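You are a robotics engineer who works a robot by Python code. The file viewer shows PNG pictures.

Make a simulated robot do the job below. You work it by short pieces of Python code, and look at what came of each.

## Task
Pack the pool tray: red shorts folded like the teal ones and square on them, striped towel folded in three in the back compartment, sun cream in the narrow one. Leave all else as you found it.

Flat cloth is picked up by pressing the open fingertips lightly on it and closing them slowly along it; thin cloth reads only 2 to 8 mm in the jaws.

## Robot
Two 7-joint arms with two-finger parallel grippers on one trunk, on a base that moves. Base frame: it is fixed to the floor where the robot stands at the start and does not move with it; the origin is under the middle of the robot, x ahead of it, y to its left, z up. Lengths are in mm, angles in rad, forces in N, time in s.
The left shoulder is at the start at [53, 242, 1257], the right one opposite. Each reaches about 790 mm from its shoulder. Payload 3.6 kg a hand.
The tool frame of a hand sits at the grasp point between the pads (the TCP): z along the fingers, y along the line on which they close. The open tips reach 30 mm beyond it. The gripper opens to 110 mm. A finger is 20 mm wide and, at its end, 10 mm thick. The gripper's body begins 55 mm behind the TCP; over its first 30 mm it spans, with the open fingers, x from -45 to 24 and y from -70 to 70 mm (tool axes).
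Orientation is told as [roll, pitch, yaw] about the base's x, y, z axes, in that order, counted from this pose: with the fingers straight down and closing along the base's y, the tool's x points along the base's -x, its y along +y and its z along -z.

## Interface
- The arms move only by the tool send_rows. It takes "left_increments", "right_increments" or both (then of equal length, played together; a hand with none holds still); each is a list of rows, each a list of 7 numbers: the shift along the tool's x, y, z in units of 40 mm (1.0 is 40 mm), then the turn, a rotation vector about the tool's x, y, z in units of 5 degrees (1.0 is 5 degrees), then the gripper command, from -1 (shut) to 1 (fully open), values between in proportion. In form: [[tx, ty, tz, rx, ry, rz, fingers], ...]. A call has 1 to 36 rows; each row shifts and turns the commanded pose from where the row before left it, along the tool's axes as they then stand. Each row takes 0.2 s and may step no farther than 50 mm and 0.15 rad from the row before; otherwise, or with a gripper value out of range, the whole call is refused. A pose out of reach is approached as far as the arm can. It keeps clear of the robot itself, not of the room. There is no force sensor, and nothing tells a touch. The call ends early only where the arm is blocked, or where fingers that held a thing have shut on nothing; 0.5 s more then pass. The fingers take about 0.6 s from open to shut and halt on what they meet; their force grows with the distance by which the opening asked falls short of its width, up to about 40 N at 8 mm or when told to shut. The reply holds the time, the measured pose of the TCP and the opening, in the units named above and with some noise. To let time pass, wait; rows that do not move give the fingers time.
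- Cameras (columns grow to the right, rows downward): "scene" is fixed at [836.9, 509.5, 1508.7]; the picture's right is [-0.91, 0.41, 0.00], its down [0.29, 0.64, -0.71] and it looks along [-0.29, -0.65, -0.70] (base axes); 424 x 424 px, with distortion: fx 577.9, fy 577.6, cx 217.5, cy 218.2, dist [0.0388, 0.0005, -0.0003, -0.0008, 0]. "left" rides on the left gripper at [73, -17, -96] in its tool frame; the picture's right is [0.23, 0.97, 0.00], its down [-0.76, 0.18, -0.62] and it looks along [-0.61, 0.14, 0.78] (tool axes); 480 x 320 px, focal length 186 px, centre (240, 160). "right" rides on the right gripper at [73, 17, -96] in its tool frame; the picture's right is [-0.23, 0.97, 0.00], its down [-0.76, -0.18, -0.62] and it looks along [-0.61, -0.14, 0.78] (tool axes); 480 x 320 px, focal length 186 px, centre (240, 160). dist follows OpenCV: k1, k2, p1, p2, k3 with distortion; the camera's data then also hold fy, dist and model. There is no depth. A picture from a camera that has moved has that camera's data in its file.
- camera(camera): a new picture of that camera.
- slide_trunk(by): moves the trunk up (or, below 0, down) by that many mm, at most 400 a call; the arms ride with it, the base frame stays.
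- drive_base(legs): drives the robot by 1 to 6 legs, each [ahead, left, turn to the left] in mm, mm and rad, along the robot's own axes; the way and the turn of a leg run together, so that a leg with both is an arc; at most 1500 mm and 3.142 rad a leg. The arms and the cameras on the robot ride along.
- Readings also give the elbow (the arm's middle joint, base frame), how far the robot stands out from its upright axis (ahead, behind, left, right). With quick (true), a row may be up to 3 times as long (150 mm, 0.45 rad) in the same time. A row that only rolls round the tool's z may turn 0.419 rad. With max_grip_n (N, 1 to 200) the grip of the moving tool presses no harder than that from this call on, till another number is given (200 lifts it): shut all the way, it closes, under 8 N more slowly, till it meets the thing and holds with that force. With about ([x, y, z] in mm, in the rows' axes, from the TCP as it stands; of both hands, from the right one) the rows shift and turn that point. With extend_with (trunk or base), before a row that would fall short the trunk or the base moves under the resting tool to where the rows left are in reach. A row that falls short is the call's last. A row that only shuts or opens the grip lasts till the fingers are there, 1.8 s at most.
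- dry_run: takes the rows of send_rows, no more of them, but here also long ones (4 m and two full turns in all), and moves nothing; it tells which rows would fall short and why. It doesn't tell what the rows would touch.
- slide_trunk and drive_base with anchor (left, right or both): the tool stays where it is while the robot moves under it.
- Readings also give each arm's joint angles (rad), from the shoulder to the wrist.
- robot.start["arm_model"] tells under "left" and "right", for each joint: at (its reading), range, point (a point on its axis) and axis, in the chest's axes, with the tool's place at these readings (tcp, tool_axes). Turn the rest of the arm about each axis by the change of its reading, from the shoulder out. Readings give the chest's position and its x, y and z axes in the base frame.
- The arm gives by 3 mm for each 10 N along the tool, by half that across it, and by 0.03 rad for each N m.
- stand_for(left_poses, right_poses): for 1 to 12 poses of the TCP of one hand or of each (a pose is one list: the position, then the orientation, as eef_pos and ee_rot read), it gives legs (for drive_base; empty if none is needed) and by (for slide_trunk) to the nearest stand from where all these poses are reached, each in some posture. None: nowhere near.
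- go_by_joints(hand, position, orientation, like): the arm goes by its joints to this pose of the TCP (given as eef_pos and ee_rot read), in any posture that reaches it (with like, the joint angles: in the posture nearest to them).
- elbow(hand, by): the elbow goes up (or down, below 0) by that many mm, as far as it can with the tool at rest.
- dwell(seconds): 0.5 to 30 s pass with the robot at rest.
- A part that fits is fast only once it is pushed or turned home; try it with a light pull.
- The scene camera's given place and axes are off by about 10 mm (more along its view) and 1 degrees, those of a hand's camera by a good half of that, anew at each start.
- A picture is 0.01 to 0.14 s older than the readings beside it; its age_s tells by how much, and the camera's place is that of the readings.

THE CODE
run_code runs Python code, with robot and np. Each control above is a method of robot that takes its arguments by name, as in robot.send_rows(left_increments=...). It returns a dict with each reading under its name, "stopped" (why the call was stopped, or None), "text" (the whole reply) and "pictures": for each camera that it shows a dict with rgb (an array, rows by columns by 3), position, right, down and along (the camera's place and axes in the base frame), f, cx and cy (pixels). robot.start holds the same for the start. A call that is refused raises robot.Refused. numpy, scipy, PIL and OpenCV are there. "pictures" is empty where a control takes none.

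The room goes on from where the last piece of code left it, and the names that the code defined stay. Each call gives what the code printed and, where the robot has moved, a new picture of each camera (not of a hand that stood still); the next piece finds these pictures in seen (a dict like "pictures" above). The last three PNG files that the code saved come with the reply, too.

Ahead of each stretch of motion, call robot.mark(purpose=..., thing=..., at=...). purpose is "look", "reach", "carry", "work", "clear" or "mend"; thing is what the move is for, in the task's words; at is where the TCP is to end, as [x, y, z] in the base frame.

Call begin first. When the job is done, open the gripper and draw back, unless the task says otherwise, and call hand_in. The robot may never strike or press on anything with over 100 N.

Request:
begin()

```text
The code runs in /workdir/runs/start0.
time_s: 0.0
left_eef_pos: [530.2, 223.1, 1099.8]
left_ee_rot: [-0.004, -0.004, 0.003]
left_opening: 110.0
left_joint angles: [1.518, 0.653, -1.241, 1.508, 2.25, -2.257, 1.637]
left_elbow: [315.9, 409.1, 1227.9]
right_eef_pos: [453.9, -145.9, 1030.7]
right_ee_rot: [0.0, -0.005, -0.007]
right_opening: 110.0
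right_joint angles: [1.84, 0.597, -1.913, 1.829, -1.948, 1.548, -2.391]
right_elbow: [324.1, -394.0, 1295.0]
trunk travel left (down, up): [-372.0, 391.0]
robot x, y, heading: [3.2, -0.5, -0.005]
stands out: [580.0, 270.0, 480.0, 460.0]
chest position: [33.5, 0.1, 1258.2]
chest axes: [[0.9958, 0.0, -0.0915], [0.0, 1.0, 0.0], [0.0915, 0.0, 0.9958]]
at 0 s; pictures: scene, right, left
```

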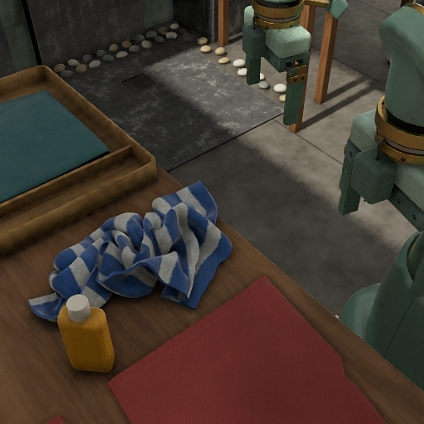

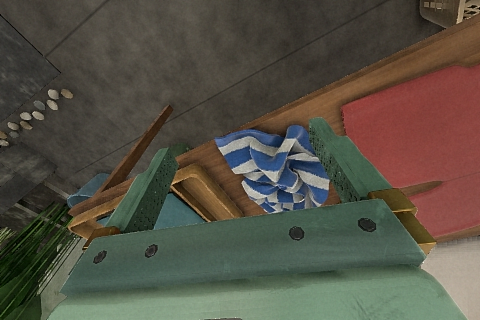

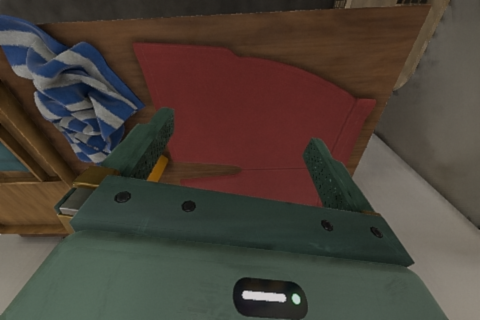

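```python
import numpy as np, cv2
from PIL import Image
print(robot.start.keys())
for k,v in robot.start['pictures'].items():
    print(k,{kk:(vv if kk!='rgb' else vv.shape) for kk,vv in v.items()})
    im=Image.fromarray(v['rgb']); im=im.resize((im.width*3,im.height*3),Image.LANCZOS); im.save(f'{k}_s.png')
print(robot.start['arm_model'])
print([m for m in dir(robot) if not m.startswith('_')])
```

```text
dict_keys(['stopped', 'text', 'time_s', 'left_eef_pos', 'left_ee_rot', 'left_opening', 'left_joint angles', 'left_elbow', 'right_eef_pos', 'right_ee_rot', 'right_opening', 'right_joint angles', 'right_elbow', 'trunk travel left (down, up)', 'robot x, y, heading', 'stands out', 'chest position', 'chest axes', 'pictures', 'arm_model'])
scene {'position': array([ 836.9,  509.5, 1508.7]), 'right': array([-0.9127,  0.4087,  0.    ]), 'down': array([ 0.2863,  0.6394, -0.7136]), 'along': array([-0.2917, -0.6513, -0.7005]), 'f': 577.9, 'cx': 217.5, 'cy': 218.2, 'fy': 577.6, 'dist': array([ 0.0388,  0.0005, -0.0003, -0.0008,  0.    ]), 'model': 'radial', 'age_s': 0.015, 'rgb': (424, 424, 3)}
right {'position': array([ 380.9, -129.6, 1126.3]), 'right': array([0.2325, 0.9726, 0.0011]), 'down': array([ 0.7572, -0.1817,  0.6274]), 'along': array([ 0.6105, -0.1451, -0.7786]), 'f': 185.7, 'cx': 240.0, 'cy': 160.0, 'age_s': 0.028, 'rgb': (320, 480, 3)}
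left {'position': array([ 457.4,  206. , 1195.5]), 'right': array([-0.2328,  0.9725, -0.0034]), 'down': array([0.758 , 0.1837, 0.6258]), 'along': array([ 0.6093,  0.1432, -0.7799]), 'f': 185.7, 'cx': 240.0, 'cy': 160.0, 'age_s': 0.039, 'rgb': (320, 480, 3)}
{'left': {'at': [1.51756, 0.65345, -1.2411, 1.50762, 2.25008, -2.25723, 1.6366], 'range': [[-1.15192, 2.96706], [-0.40143, 2.56563], [-2.56563, 2.56563], [0.03491, 2.51327], [-2.86234, 2.86234], [-2.86234, 2.86234], [-3.00197, 3.00197]], 'point': [[19.3, 173.6, 0.2], [19.3, 241.7, 0.2], [93.5, 298.6, -3.7], [283.9, 409.4, -4.3], [364.9, 363.0, 20.7], [490.3, 223.6, 77.4], [495.6, 223.5, 22.7]], 'axis': [[0.0, -1.0, 0.0], [0.0526, 0.0, 0.9986], [-0.7929, -0.6079, 0.0418], [0.1467, -0.257, -0.9552], [-0.6404, 0.7113, -0.2897], [-0.908, 0.0549, 0.4153], [-0.0953, 0.0033, 0.9954]], 'slides': [False, False, False, False, False, False, False], 'tcp': [508.4, 223.0, -111.7], 'tool_axes': [[-0.9954, -0.0042, -0.0953], [-0.0039, 1.0, -0.0037], [0.0953, -0.0033, -0.9954]]}, 'right': {'at': [1.83975, 0.59673, -1.91271, 1.8298, -1.94709, 1.54793, -2.39128], 'range': [[-1.15192, 2.96706], [-0.40143, 2.56563], [-2.56563, 2.56563], [0.03491, 2.51327], [-2.86234, 2.86234], [-2.86234, 2.86234], [-3.00197, 3.00197]], 'point': [[19.3, -173.7, 0.2], [19.3, -241.7, 0.2], [93.9, -294.3, 20.8], [285.5, -394.3, 63.6], [347.1, -321.7, 47.0], [420.6, -146.0, 1.5], [425.9, -146.0, -53.3]], 'axis': [[0.0, -1.0, 0.0], [0.2662, 0.0, -0.9639], [0.7973, -0.5619, 0.2202], [-0.0692, 0.2773, 0.9583], [0.3753, 0.8972, -0.2325], [-0.5346, 0.6373, -0.555], [0.097, -0.0006, -0.9953]], 'slides': [False, False, False, False, False, False, False], 'tcp': [439.0, -146.1, -187.6], 'tool_axes': [[-0.9953, 0.0072, -0.097], [0.0072, 1.0, 0.0001], [0.097, -0.0006,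 -0.9953]]}}
['Refused', 'start']
at 0 s; pictures: scene_s.png, right_s.png, left_s.png
```

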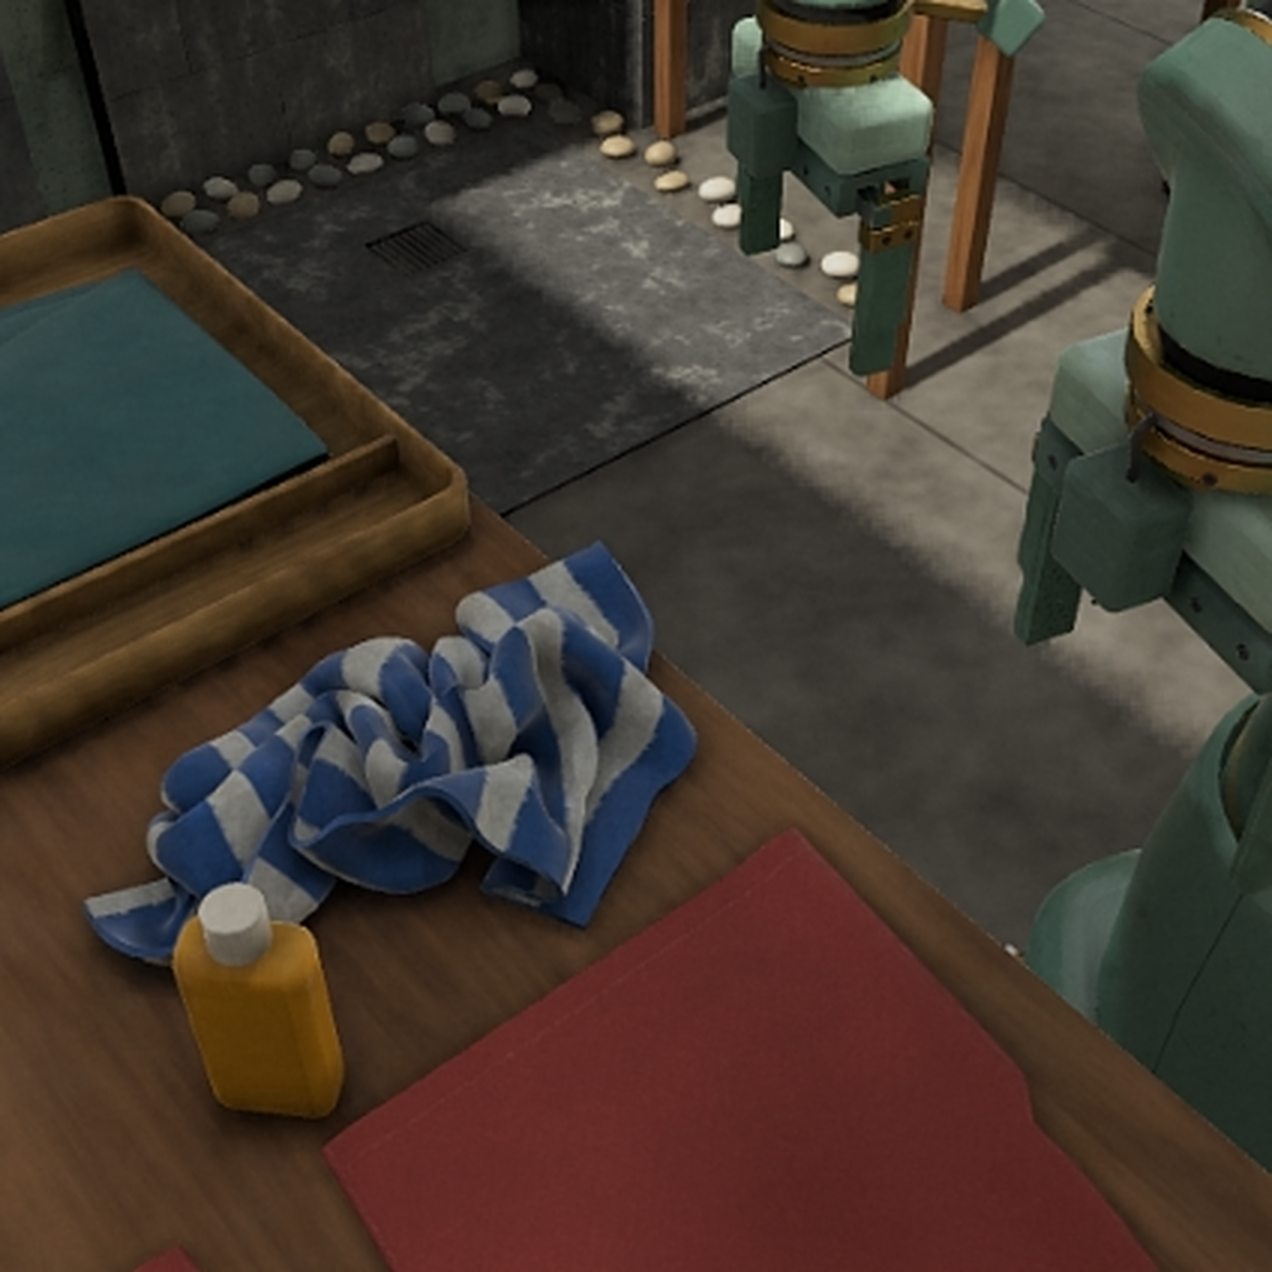

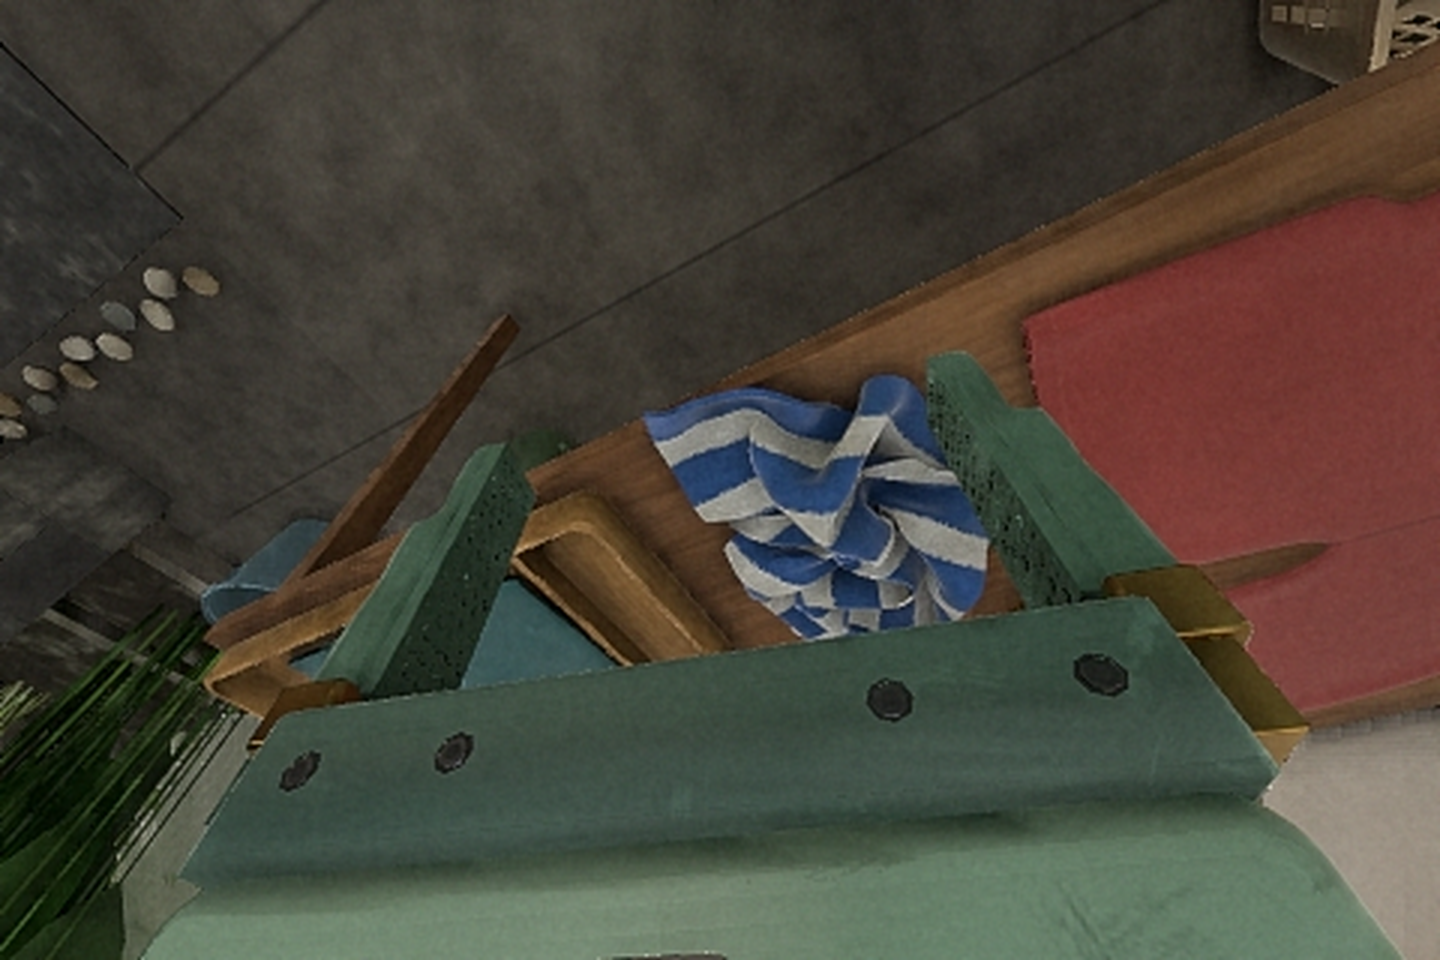

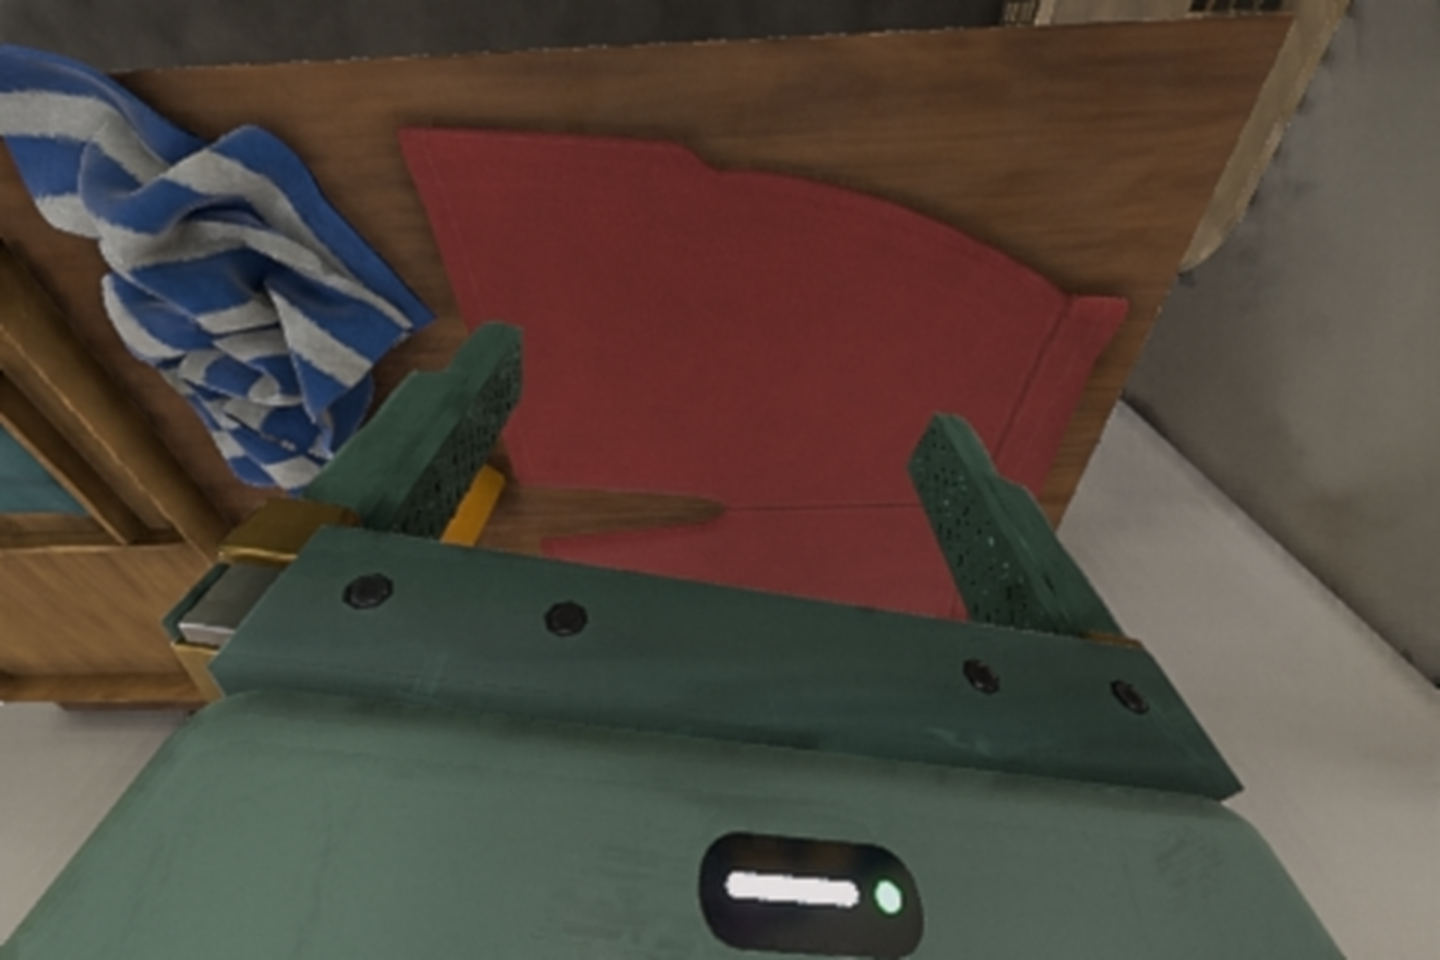

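```python
from scipy.spatial.transform import Rotation as Rot
def ray(c,u,v):
    f=c['f']; fy=c.get('fy',f)
    if 'dist' in c and c['dist'] is not None:
        K=np.array([[f,0,c['cx']],[0,fy,c['cy']],[0,0,1.]])
        p=cv2.undistortPoints(np.array([[[u,v]]],float),K,np.array(c['dist'],float))[0,0]
        x,y=p
    else:
        x=(u-c['cx'])/f; y=(v-c['cy'])/fy
    d=np.array(c['right'])*x+np.array(c['down'])*y+np.array(c['along'])
    return np.array(c['position'],float),d/np.linalg.norm(d)
def onz(c,u,v,z):
    o,d=ray(c,u,v); return o+d*(z-o[2])/d[2]
def tri(obs):
    A=np.zeros((3,3));b=np.zeros(3);R=[]
    for c,u,v in obs:
        o,d=ray(c,u,v);M=np.eye(3)-np.outer(d,d);A+=M;b+=M@o;R.append((o,M))
    p=np.linalg.solve(A,b)
    return p,[round(float(np.linalg.norm(M@(p-o))),1) for o,M in R]
def proj(c,P):
    P=np.asarray(P,float);q=P-np.array(c['position'])
    z=q@np.array(c['along']);x=q@np.array(c['right'])/z;y=q@np.array(c['down'])/z
    if 'dist' in c and c['dist'] is not None:
        k1,k2,p1,p2,k3=c['dist'];r2=x*x+y*y;s=1+k1*r2+k2*r2*r2+k3*r2**3
        x,y=x*s+2*p1*x*y+p2*(r2+2*x*x),y*s+p1*(r2+2*y*y)+2*p2*x*y
    u=c['f']*x+c['cx'];v=c.get('fy',c['f'])*y+c['cy']
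    return np.stack([np.where(z>1,u,-1e4),np.where(z>1,v,-1e4)],-1)
def ortho(c,z,xr=(350,1150),yr=(-700,700),s=1.0,grid=100,name=None,gain=1.3):
    xs=np.arange(xr[1],xr[0],-1/s);ys=np.arange(yr[1],yr[0],-1/s)
    X,Y=np.meshgrid(xs,ys,indexing='ij')
    uv=proj(c,np.stack([X,Y,np.full_like(X,z)],-1)).astype(np.float32)
    im=cv2.remap(c['rgb'],uv[...,0],uv[...,1],cv2.INTER_CUBIC)
    im=np.clip(im*gain,0,255).astype(np.uint8)
    if grid:
        ov=im.copy()
        for x in range(int(np.ceil(xr[0]/grid))*grid,int(xr[1])+1,grid):
            r=int((xr[1]-x)*s);cv2.line(ov,(0,r),(im.shape[1],r),(255,255,255),1)
        for y in range(int(np.ceil(yr[0]/grid))*grid,int(yr[1])+1,grid):
            r=int((yr[1]-y)*s);cv2.line(ov,(r,0),(r,im.shape[0]),(255,255,255),1)
        im=cv2.addWeighted(im,0.72,ov,0.28,0)
        for x in range(int(np.ceil(xr[0]/grid))*grid,int(xr[1])+1,grid):
            r=int((xr[1]-x)*s);cv2.putText(im,str(x),(2,r-2),0,0.42,(255,255,0),1)
        for y in range(int(np.ceil(yr[0]/grid))*grid,int(yr[1])+1,grid):
            r=int((yr[1]-y)*s);cv2.putText(im,str(y),(r+2,12),0,0.42,(255,255,0),1)
    if name: Image.fromarray(im).save(name)
    return im
def up(c,name,k=3,box=None,gain=1.0,rot=False):
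    a=np.clip(c['rgb']*gain,0,255).astype(np.uint8)
    im=Image.fromarray(a)
    if box: im=im.crop(box)
    im=im.resize((im.width*k,im.height*k),Image.LANCZOS)
    if rot: im=im.rotate(180)
    im.save(name)
def px(u,v,k=3,box=(0,0)): return ((u+0.5)/k-0.5+box[0],(v+0.5)/k-0.5+box[1])
S0=robot.start['pictures'];sc,L0,R0=S0['scene'],S0['left'],S0['right']
print(tri([(sc,*px(795,828)),(L0,*px(401,129)),(R0,*px(1025,322))]))
print(tri([(L0,*px(401,129)),(R0,*px(1025,322))]))
print(tri([(sc,*px(1033,1115)),(L0,*px(715,168)),(R0,*px(1400,203))]))
print(tri([(sc,*px(600,541)),(R0,*px(645,415))]))
print(tri([(sc,*px(585,927)),(L0,*px(436,318))]))
print(tri([(sc,*px(180,1248)),(L0,*px(543,541))]))
print(tri([(L0,*px(725,510)),(R0,*px(1330,545))]))
```

```text
(array([543.31172872,  20.1843982 , 816.92752286]), [9.6, 13.1, 10.3])
(array([553.52463995,  22.19858864, 796.45289135]), [6.5, 6.5])
(array([521.68669537, 206.0815209 , 814.48059922]), [8.4, 10.0, 12.5])
(array([ 546.58752057, -216.38983067,  837.21242481]), [0.1, 0.1])
(array([657.75298596,  39.99664233, 823.50969629]), [7.9, 7.9])
(array([872.72198834, 119.01572584, 816.2861122 ]), [8.9, 8.9])
(array([816.13486427, 289.93980276, 793.81041608]), [8.8, 8.8])
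at 0 s; pictures: none, as the robot has not moved
```

```python
for k,c in S0.items(): ortho(c,815,xr=(350,1250),yr=(-800,700),s=0.9,name=f'o_{k}.png')
```

```text
at 0 s; pictures: o_scene.png, o_right.png, o_left.png
```

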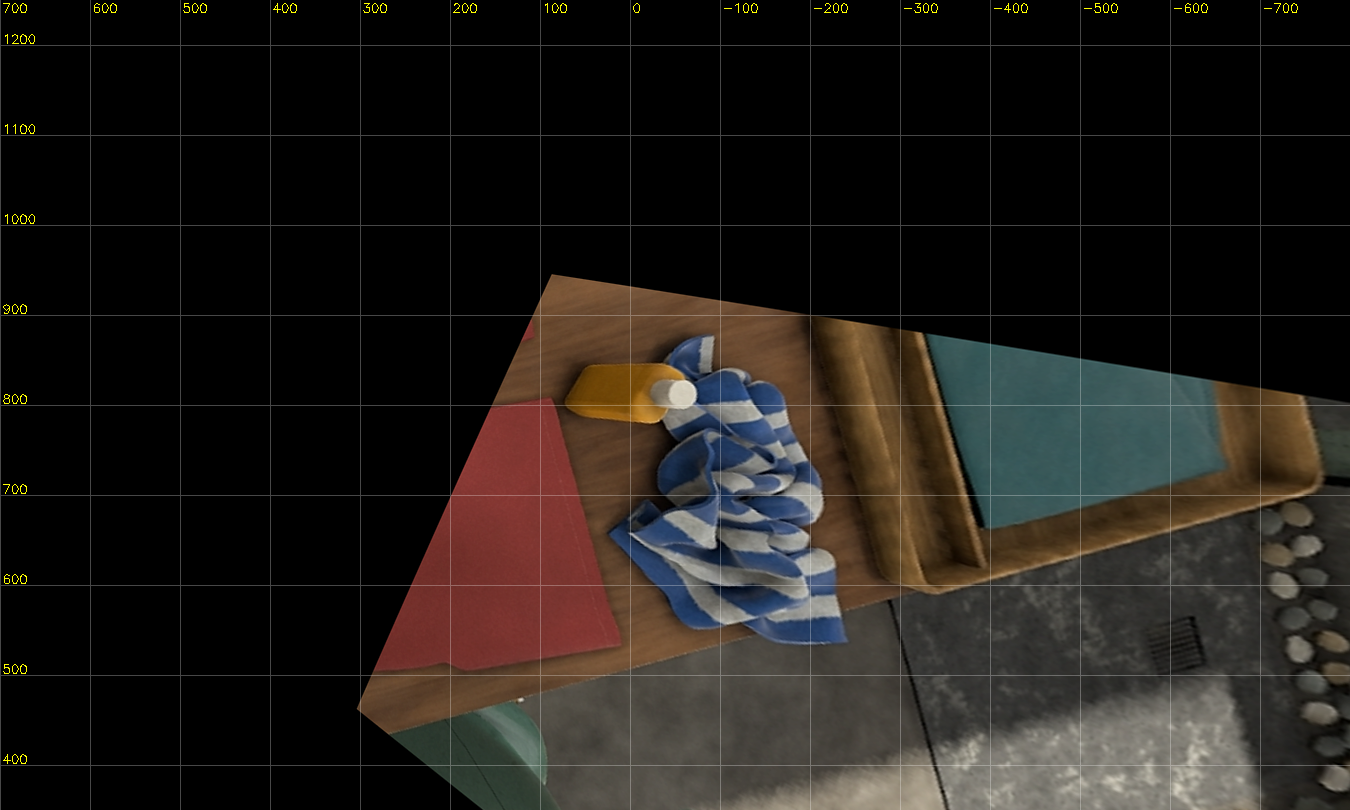

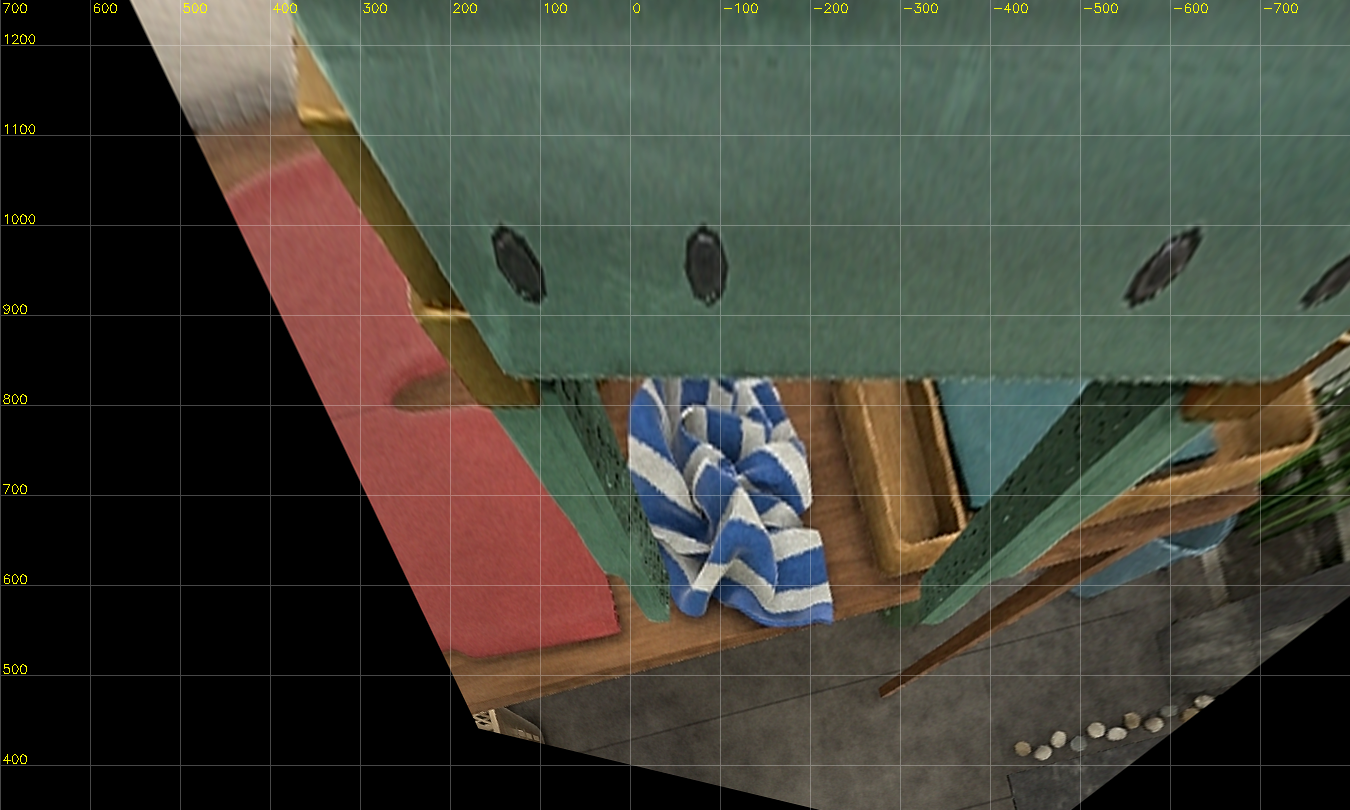

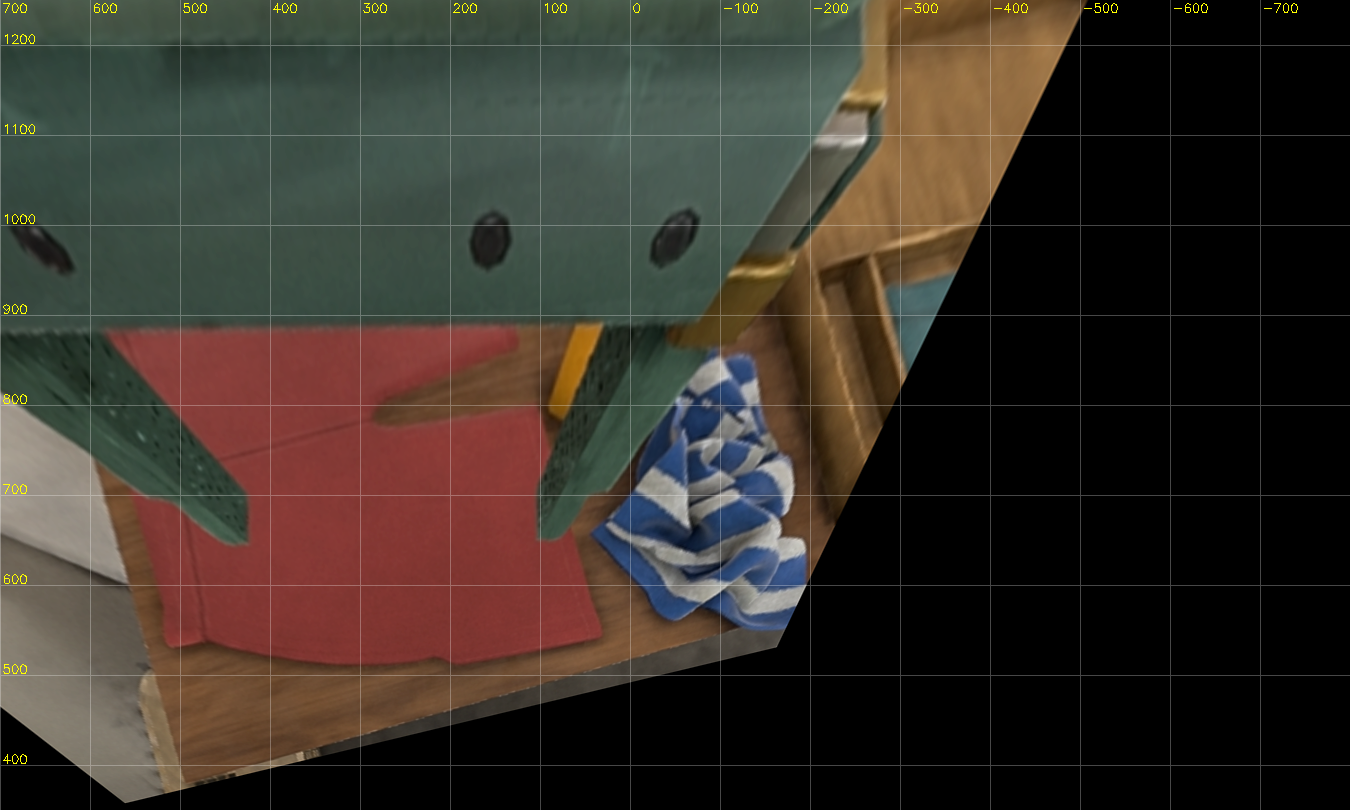

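```python
def shot(name,n=4):
    ps=[robot.camera(camera=name)['pictures'][name] for _ in range(n)]
    c=dict(ps[-1]); c['rgb']=np.mean([p['rgb'].astype(float) for p in ps],0).round().astype(np.uint8)
    for k in ('position','right','down','along'): c[k]=np.mean([p[k] for p in ps],0)
    return c
r=robot.camera(camera='scene'); print(r['text']); print(r.keys())
scA=shot('scene',8)
up(scA,'a.png',k=7,box=(0,55,170,265),gain=2.0)
R00=np.diag([-1.,1,-1])
def Rm(rpy): return Rot.from_euler('xyz',rpy).as_matrix()@R00
def rpy(R): return Rot.from_matrix(R@R00).as_euler('xyz')
TH=0.265
def T2B(u,v,z): return np.array([np.cos(TH)*u-np.sin(TH)*v,np.sin(TH)*u+np.cos(TH)*v,z])
def B2T(p): return np.array([np.cos(TH)*p[0]+np.sin(TH)*p[1],-np.sin(TH)*p[0]+np.cos(TH)*p[1],p[2]])
for u in (800,900,1000,1100):
    print(u,robot.stand_for(left_poses=[list(T2B(u,250,840))+[0,0,TH]],right_poses=[list(T2B(u,-100,840))+[0,0,TH]])['text'])
print(B2T(onz(L0,*px(1030,20),250)),B2T(onz(R0,*px(1262,45),0)),B2T(onz(R0,*px(510,320),0)),B2T(onz(L0,*px(1120,400),0)),B2T(onz(L0,*px(1436,685),0)))
```

```text
taken
dict_keys(['stopped', 'text', 'taken', 'pictures'])
800 legs: [[300.0, 150.0, 0.0]]
by: -100.0
900 legs: [[375.0, 150.0, 0.0], [0.0, 0.0, 0.262]]
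by: -100.0
1000 legs: [[375.0, 150.0, 0.0], [0.0, 0.0, 0.262]]
by: -100.0
1100 legs: None
by: None
[493.22740612 479.5728008  250.        ] [761.41890691 525.32328916   0.        ] [ 535.72038057 -839.84984574    0.        ] [1225.9565466  1033.93025336    0.        ] [2540.43207826 2778.95285451    0.        ]
at 0 s; pictures: scene, a.png
```

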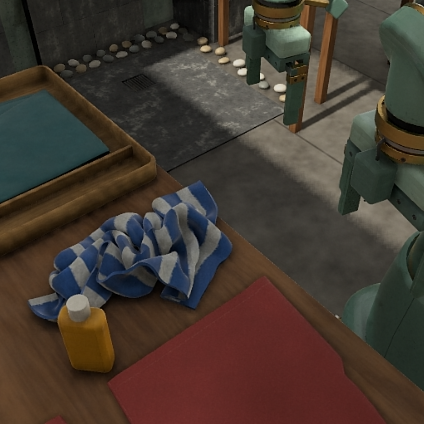

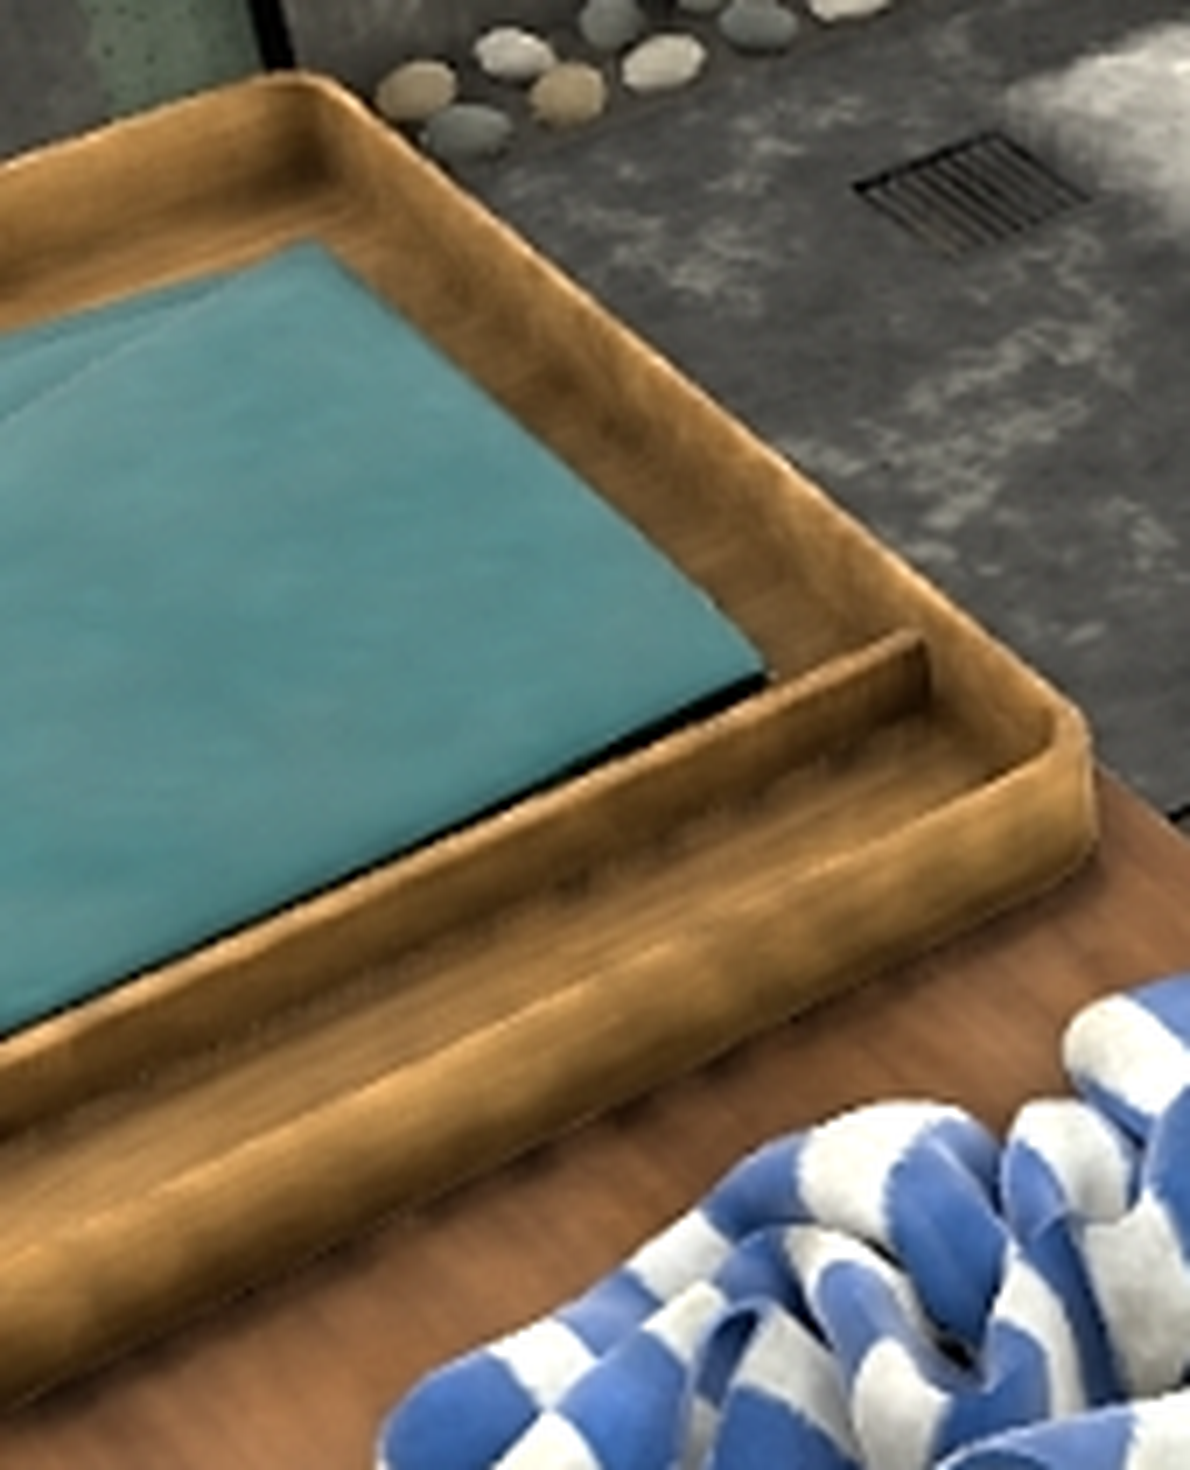

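```python
def sf(L=None,R=None):
    kw={}
    if L: kw['left_poses']=[[float(x) for x in p] for p in L]
    if R: kw['right_poses']=[[float(x) for x in p] for p in R]
    r=robot.stand_for(**kw); return r['legs'],r['by']
for x in (900,1000,1100,1200,1400):
    print('high',x,sf(L=[[x,200,1300,0,0,0]]))
for x in (1000,1050,1100,1150,1200):
    print('low',x,sf(L=[list(T2B(x,250,840))+[0,0,TH]]), sf(L=[list(T2B(x,250,840))+[0,-0.5,TH]]))
for y in (-900,-1200,-1500): print(y,sf(R=[[0,y,840,0,0,-1.57]]))
for pt in [(1100,1000),(1140,850),(1190,770),(1255,695),(1030,950),(1140,850),(1160,1070)]:
    o,d=ray(sc,*px(*pt)); print(pt,[ (o+d*(y-o[1])/d[1]).round() for y in (100,0,-100,-250)])
```

```text
high 900 ([[375.0, -75.0, 0.0], [0.0, 0.0, -0.262]], 0.0)
high 1000 ([[375.0, 0.0, 0.0], [0.0, 0.0, -0.524]], 100.0)
high 1100 ([[375.0, 0.0, 0.0], [0.0, 0.0, -1.047]], 100.0)
high 1200 (None, None)
high 1400 (None, None)
low 1000 ([[375.0, 150.0, 0.0]], -100.0) ([[300.0, 75.0, 0.0]], -100.0)
low 1050 ([[375.0, 75.0, 0.0], [0.0, 0.0, -0.524]], -100.0) ([[375.0, 75.0, 0.0]], -100.0)
low 1100 ([[375.0, 75.0, 0.0], [0.0, 0.0, -0.524]], -100.0) ([[375.0, 150.0, 0.0]], -100.0)
low 1150 (None, None) ([[375.0, 75.0, 0.0], [0.0, 0.0, -0.524]], -100.0)
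low 1200 (None, None) ([[375.0, 75.0, 0.0], [0.0, 0.0, -0.524]], -100.0)
-900 ([[0.0, -225.0, 0.0]], -100.0)
-1200 ([[0.0, -525.0, 0.0]], -100.0)
-1500 ([[0.0, -825.0, 0.0]], -100.0)
(1100, 1000) [array([379., 100., 687.]), array([267.,   0., 487.]), array([ 155., -100.,  286.]), array([ -12., -250.,  -15.])]
(1140, 850) [array([384., 100., 822.]), array([273.,   0., 654.]), array([ 162., -100.,  487.]), array([  -4., -250.,  235.])]
(1190, 770) [array([367., 100., 875.]), array([252.,   0., 720.]), array([ 137., -100.,  566.]), array([ -35., -250.,  334.])]
(1255, 695) [array([341., 100., 916.]), array([219.,   0., 772.]), array([  98., -100.,  627.]), array([ -84., -250.,  410.])]
(1030, 950) [array([439., 100., 768.]), array([342.,  -0., 588.]), array([ 245., -100.,  407.]), array([ 100., -250.,  136.])]
(1140, 850) [array([384., 100., 822.]), array([273.,   0., 654.]), array([ 162., -100.,  487.]), array([  -4., -250.,  235.])]
(1160, 1070) [array([310., 100., 571.]), array([182.,   0., 342.]), array([  53., -100.,  114.]), array([-140., -250., -230.])]
at 0 s; pictures: scene
```

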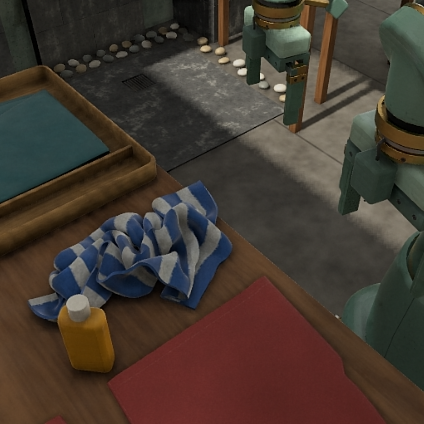

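```python
from scipy.spatial.transform import Slerp
from scipy.interpolate import PchipInterpolator
last=dict(robot.start)
CMD={h:[np.array(last[h+'_eef_pos'],float),Rm(last[h+'_ee_rot']),110.0] for h in ('left','right')}
def sync(r=None,hands=('left','right')):
    r=r or last
    for h in hands:
        CMD[h][0]=np.array(r[h+'_eef_pos'],float);CMD[h][1]=Rm(r[h+'_ee_rot'])
def rows_from(h,seq,start=None):
    p,R=(start or CMD[h])[:2];out=[]
    for q,Q,o in seq:
        t=R.T@(q-p)/40;w=Rot.from_matrix(R.T@Q).as_rotvec()/np.radians(5)
        out.append([float(x) for x in (*t,*w,np.clip(o/55-1,-1,1))]);p,R=q,Q
    return out
def path(h,way,n,ease=True,start=None):
    """way: list of (pos,R,opening); smooth curve through them, n rows"""
    s0=start or CMD[h]
    P=np.array([s0[0]]+[np.array(w[0],float) for w in way]);Rs=[s0[1]]+[w[1] for w in way];O=np.array([s0[2]]+[w[2] for w in way],float)
    d=[max(np.linalg.norm(P[i+1]-P[i]),300*Rot.from_matrix(Rs[i].T@Rs[i+1]).magnitude(),1.0) for i in range(len(way))]
    s=np.r_[0,np.cumsum(d)];s/=s[-1]
    t=np.arange(1,n+1)/n
    if ease:
        a=min(0.25,2.5/n);v=1/(1-a)
        t=np.where(t<a,v*t*t/(2*a),np.where(t>1-a,1-v*(1-t)**2/(2*a),v*(t-a/2)))
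    t=np.clip(t,0,1)
    pp=PchipInterpolator(s,P)(t);RR=Slerp(s,Rot.from_matrix(Rs))(t).as_matrix();oo=np.interp(t,s,O)
    return list(zip(pp,RR,oo))
def hold(h,n,o=None,start=None):
    s0=start or CMD[h]
    return [(s0[0],s0[1],s0[2] if o is None else o)]*n
def state(r=None):
    r=r or last
    for h in ('left','right'):
        print(h,'T',B2T(r[h+'_eef_pos']).round(1),'rpy',np.round(r[h+'_ee_rot'],3),'open',r[h+'_opening'],'| cmd-meas',(CMD[h][0]-np.array(r[h+'_eef_pos'])).round(1),'q',np.round(r[h+'_joint angles'],2),'elb',B2T(r[h+'_elbow']).round())
    b=r['robot x, y, heading'];print('base T',B2T([b[0],b[1],0]).round(1)[:2],b[2],'chest',B2T(r['chest position']).round(),r['chest axes'][0],'t',r['time_s'],'stopped',r['stopped'],r['stands out'],r['trunk travel left (down, up)'])
def kwrows(L,R):
    kw={}
    if L: kw['left_increments']=rows_from('left',L)
    if R: kw['right_increments']=rows_from('right',R)
    return kw
def dry(L=None,R=None):
    r=robot.dry_run(**kwrows(L,R));print(r['text']);return r
def go(L=None,R=None,quiet=False,**k):
    global last
    r=robot.send_rows(**kwrows(L,R),**k);last=r
    for h,s in (('left',L),('right',R)):
        if s: CMD[h]=[np.array(s[-1][0],float),s[-1][1],float(s[-1][2])]
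    if r['stopped']: print('STOPPED',r['text'])
    if not quiet: state(r)
    return r
Lw=path('left',[([380,130,1290],Rm([0,0,0]),110)],11)
Rw=path('right',[([380,-540,1160],Rm([0,-0.1,-0.3]),110)],11)
print(np.abs(np.array(rows_from('right',Rw))).max(0))
dry(Lw,Rw)
```

```text
[0.16329473 1.18049454 0.38091361 0.02073593 0.12715509 0.39460713
 1.        ]
left hand would fall short: row 10, 11 (row 10: joint 5 at its end (1 is at the shoulder); short by 9.0 mm and 0.0 rad; another posture of the arm reaches the last pose; with extend_with the robot looks for a place from which the rows are in reach)
right hand would fall short: row 8, 9, 10, 11 (row 8: joint 3, 7 at its end (1 is at the shoulder); short by 17.0 mm and 0.0 rad; another posture of the arm reaches the last pose; with extend_with the robot looks for a place from which the rows are in reach)
at 0 s; pictures: scene
```

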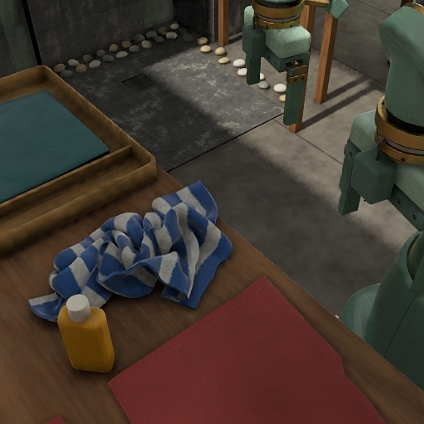

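```python
from scipy.optimize import least_squares
AM=robot.start['arm_model']
def rod(a,t):
    K=np.array([[0,-a[2],a[1]],[a[2],0,-a[0]],[-a[1],a[0],0]]);return np.eye(3)+np.sin(t)*K+(1-np.cos(t))*K@K
MD={}
for h in AM:
    m=AM[h];ax=np.array(m['axis'],float);ax/=np.linalg.norm(ax,axis=1)[:,None]
    U,_,Vt=np.linalg.svd(np.array(m['tool_axes']).T)
    MD[h]=dict(at=np.array(m['at']),rg=np.array(m['range']),pt=np.array(m['point'],float),ax=ax,tcp=np.array(m['tcp'],float),R=U@Vt)
def fk(h,q,jac=False):
    m=MD[h];R=np.eye(3);t=np.zeros(3);pts=[];axs=[]
    for i in range(7):
        pts.append(R@m['pt'][i]+t);axs.append(R@m['ax'][i])
        Ri=rod(m['ax'][i],q[i]-m['at'][i]);ti=m['pt'][i]-Ri@m['pt'][i]
        t=R@ti+t;R=R@Ri
    p=R@m['tcp']+t;Rt=R@m['R']
    if jac:
        pts=np.array(pts);axs=np.array(axs)
        return p,Rt,np.vstack([np.cross(axs,p-pts).T,axs.T*300]),pts
    return p,Rt
def chest(r=None):
    r=r or last;return np.array(r['chest position'],float),np.array(r['chest axes'],float).T
c0,C0=chest()
for h in AM:
    p,R=fk(h,last[h+'_joint angles']);print(c0+C0@p,rpy(C0@R))
def ik(h,p,R,q0,ch,it=40,k0=0.15):
    c,C=ch;p=C.T@(p-c);R=C.T@R;q=np.array(q0,float);rg=MD[h]['rg'];mid=rg.mean(1);hw=(rg[:,1]-rg[:,0])/2
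    for _ in range(it):
        pp,RR,J,pts=fk(h,q,True)
        e=np.r_[p-pp,300*Rot.from_matrix(R@RR.T).as_rotvec()]
        n=np.linalg.norm(e)
        if n>60:e=e*60/n
        Jp=J.T@np.linalg.inv(J@J.T+25*np.eye(6))
        x=(q-mid)/hw
        dq=Jp@e+(np.eye(7)-Jp@J)@(-k0*x**7)
        q=np.clip(q+np.clip(dq,-.3,.3),rg[:,0]+.02,rg[:,1]-.02)
    pp,RR,J,pts=fk(h,q,True)
    err=np.linalg.norm(np.r_[p-pp,300*Rot.from_matrix(R@RR.T).as_rotvec()])
    return q,err,c+C@pts[3]
for h,sg in (('left',1),('right',-1)):
    for pos in ([450,sg*150,850],[550,sg*250,850],[400,sg*450,850]):
        for dr in (1,-1):
            q=np.array(last[h+'_joint angles']);ch=(c0-[0,0,100],C0)
            q,e,el=ik(h,np.array(pos,float),Rm([0,0,0]),q,ch,80)
            if dr==1: print(h,pos,q.round(2),round(e,1),el.round())
            y=0
            while abs(y)<3.5:
                q2,e,el=ik(h,np.array(pos,float),Rm([0,0,y+dr*.1]),q,ch,10)
                if e>2:break
                q=q2;y+=dr*.1
            print('   yaw lim',round(y,1),q.round(2),el.round())
```

```text
[ 529.5667236   222.76757907 1100.70884401] [-0.00359313 -0.00445404  0.00395073]
[ 453.93569472 -146.33851444 1031.26241087] [-0.00111493 -0.00660982 -0.0083344 ]
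left [450, 150, 850] [ 1.31  0.62 -1.49  1.78  1.84 -1.83  1.72] 0.0 [ 307.  400. 1066.]
   yaw lim 1.3 [ 1.63  0.59 -1.91  1.78  1.89 -1.46  2.93] [ 331.  387. 1156.]
   yaw lim -3.5 [ 1.3   0.62 -1.48  1.78  1.84 -1.83 -1.77] [ 307.  400. 1065.]
left [550, 250, 850] [ 1.26  0.62 -1.27  1.31  1.84 -1.86  1.24] 0.0 [ 304.  401. 1059.]
   yaw lim 1.8 [ 1.59  0.63 -1.84  1.31  2.02 -1.49  2.92] [ 324.  398. 1144.]
   yaw lim -3.5 [ 1.24  0.62 -1.25  1.32  1.83 -1.88 -2.25] [ 303.  401. 1056.]
left [400, 450, 850] [ 0.92  1.34 -1.08  1.79  1.86 -1.64  0.92] 0.0 [ 132.  540. 1102.]
   yaw lim 2.0 [ 1.13  1.36 -1.33  1.79  1.87 -1.57  2.9 ] [ 137.  541. 1119.]
   yaw lim -3.5 [ 0.8   1.33 -0.94  1.79  1.85 -1.69 -2.57] [ 130.  539. 1093.]
right [450, -150, 850] [ 1.67  0.58 -1.96  1.78 -2.05  1.41 -2.33] 0.0 [ 329. -389. 1148.]
   yaw lim 0.7 [ 1.81  0.52 -2.15  1.78 -1.89  1.24 -2.97] [ 337. -369. 1192.]
   yaw lim -3.5 [ 1.58  0.6  -1.84  1.78 -2.15  1.52  1.12] [ 324. -396. 1126.]
right [550, -250, 850] [ 1.67  0.6  -1.99  1.31 -1.85  1.39 -2.85] 0.0 [ 325. -397. 1147.]
   yaw lim 0.1 [ 1.68  0.6  -2.    1.31 -1.83  1.38 -2.95] [ 326. -394. 1154.]
   yaw lim -3.5 [ 1.55  0.64 -1.77  1.31 -2.04  1.53  0.6 ] [ 318. -404. 1121.]
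right [400, -450, 850] [ 1.76  1.34 -2.07  1.79 -2.03  1.39 -2.98] 30.7 [ 149. -540. 1152.]
   yaw lim 0 [ 1.76  1.34 -2.07  1.79 -2.03  1.39 -2.98] [ 150. -539. 1155.]
   yaw lim 0 [ 1.76  1.34 -2.07  1.79 -2.03  1.39 -2.98] [ 148. -540. 1150.]
at 0 s; pictures: none, as the robot has not moved
```

```python
for lp,rp in [(([430,200,1260],[0,-0.05,0]),([440,-430,1130],[0,-0.1,-0.6])),(([400,180,1260],[0,-0.1,0]),([420,-470,1160],[0,-0.15,-0.7])),(([440,150,1280],[0,-0.1,0]),([400,-500,1130],[0,-0.15,-0.6]))]:
    Lw=path('left',[(lp[0],Rm(lp[1]),110)],11)
    Rw=path('right',[(rp[0],Rm(rp[1]),110)],11)
    dry(Lw,Rw)
```

```text
every row is in reach
every row is in reach
every row is in reach
at 0 s; pictures: scene
```

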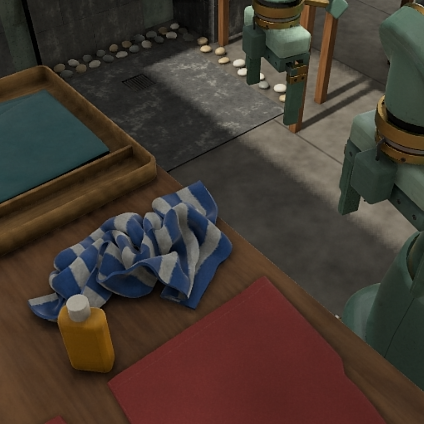

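```python
Lw=path('left',[([440,150,1280],Rm([0,-0.1,0]),110)],11)
Rw=path('right',[([420,-470,1160],Rm([0,-0.15,-0.6]),110)],11)
robot.mark(purpose='look',thing='teal shorts, pool tray and red shorts',at=[420,-470,1160])
r=go(Lw,Rw)
L1=shot('left');R1=shot('right');sc1=shot('scene')
up(L1,'a.png',rot=True,gain=1.3);up(R1,'b.png',rot=True,gain=1.3)
```

```text
left T [ 463.9   29.4 1280.1] rpy [ 0.002 -0.098  0.004] open 110.0 | cmd-meas [ 0.   0.1 -0.1] q [ 2.08  0.6  -1.43  1.72  2.76 -2.34  2.06] elb [ 394.  301. 1371.]
right T [ 282.1 -563.7 1159.7] rpy [-0.002 -0.148 -0.597] open 110.0 | cmd-meas [0.1 0.1 0.3] q [ 2.34  1.39 -2.05  1.82 -2.21  2.02 -2.81] elb [ -21. -558. 1298.]
base T [ 3.  -1.3] -0.005 chest [  32.   -9. 1258.] [0.9958, 0.0, -0.0914] t 2.8 stopped None [480.0, 270.0, 460.0, 610.0] [-372.0, 391.0]
at 3 s; pictures: scene, right, left, a.png, b.png
```

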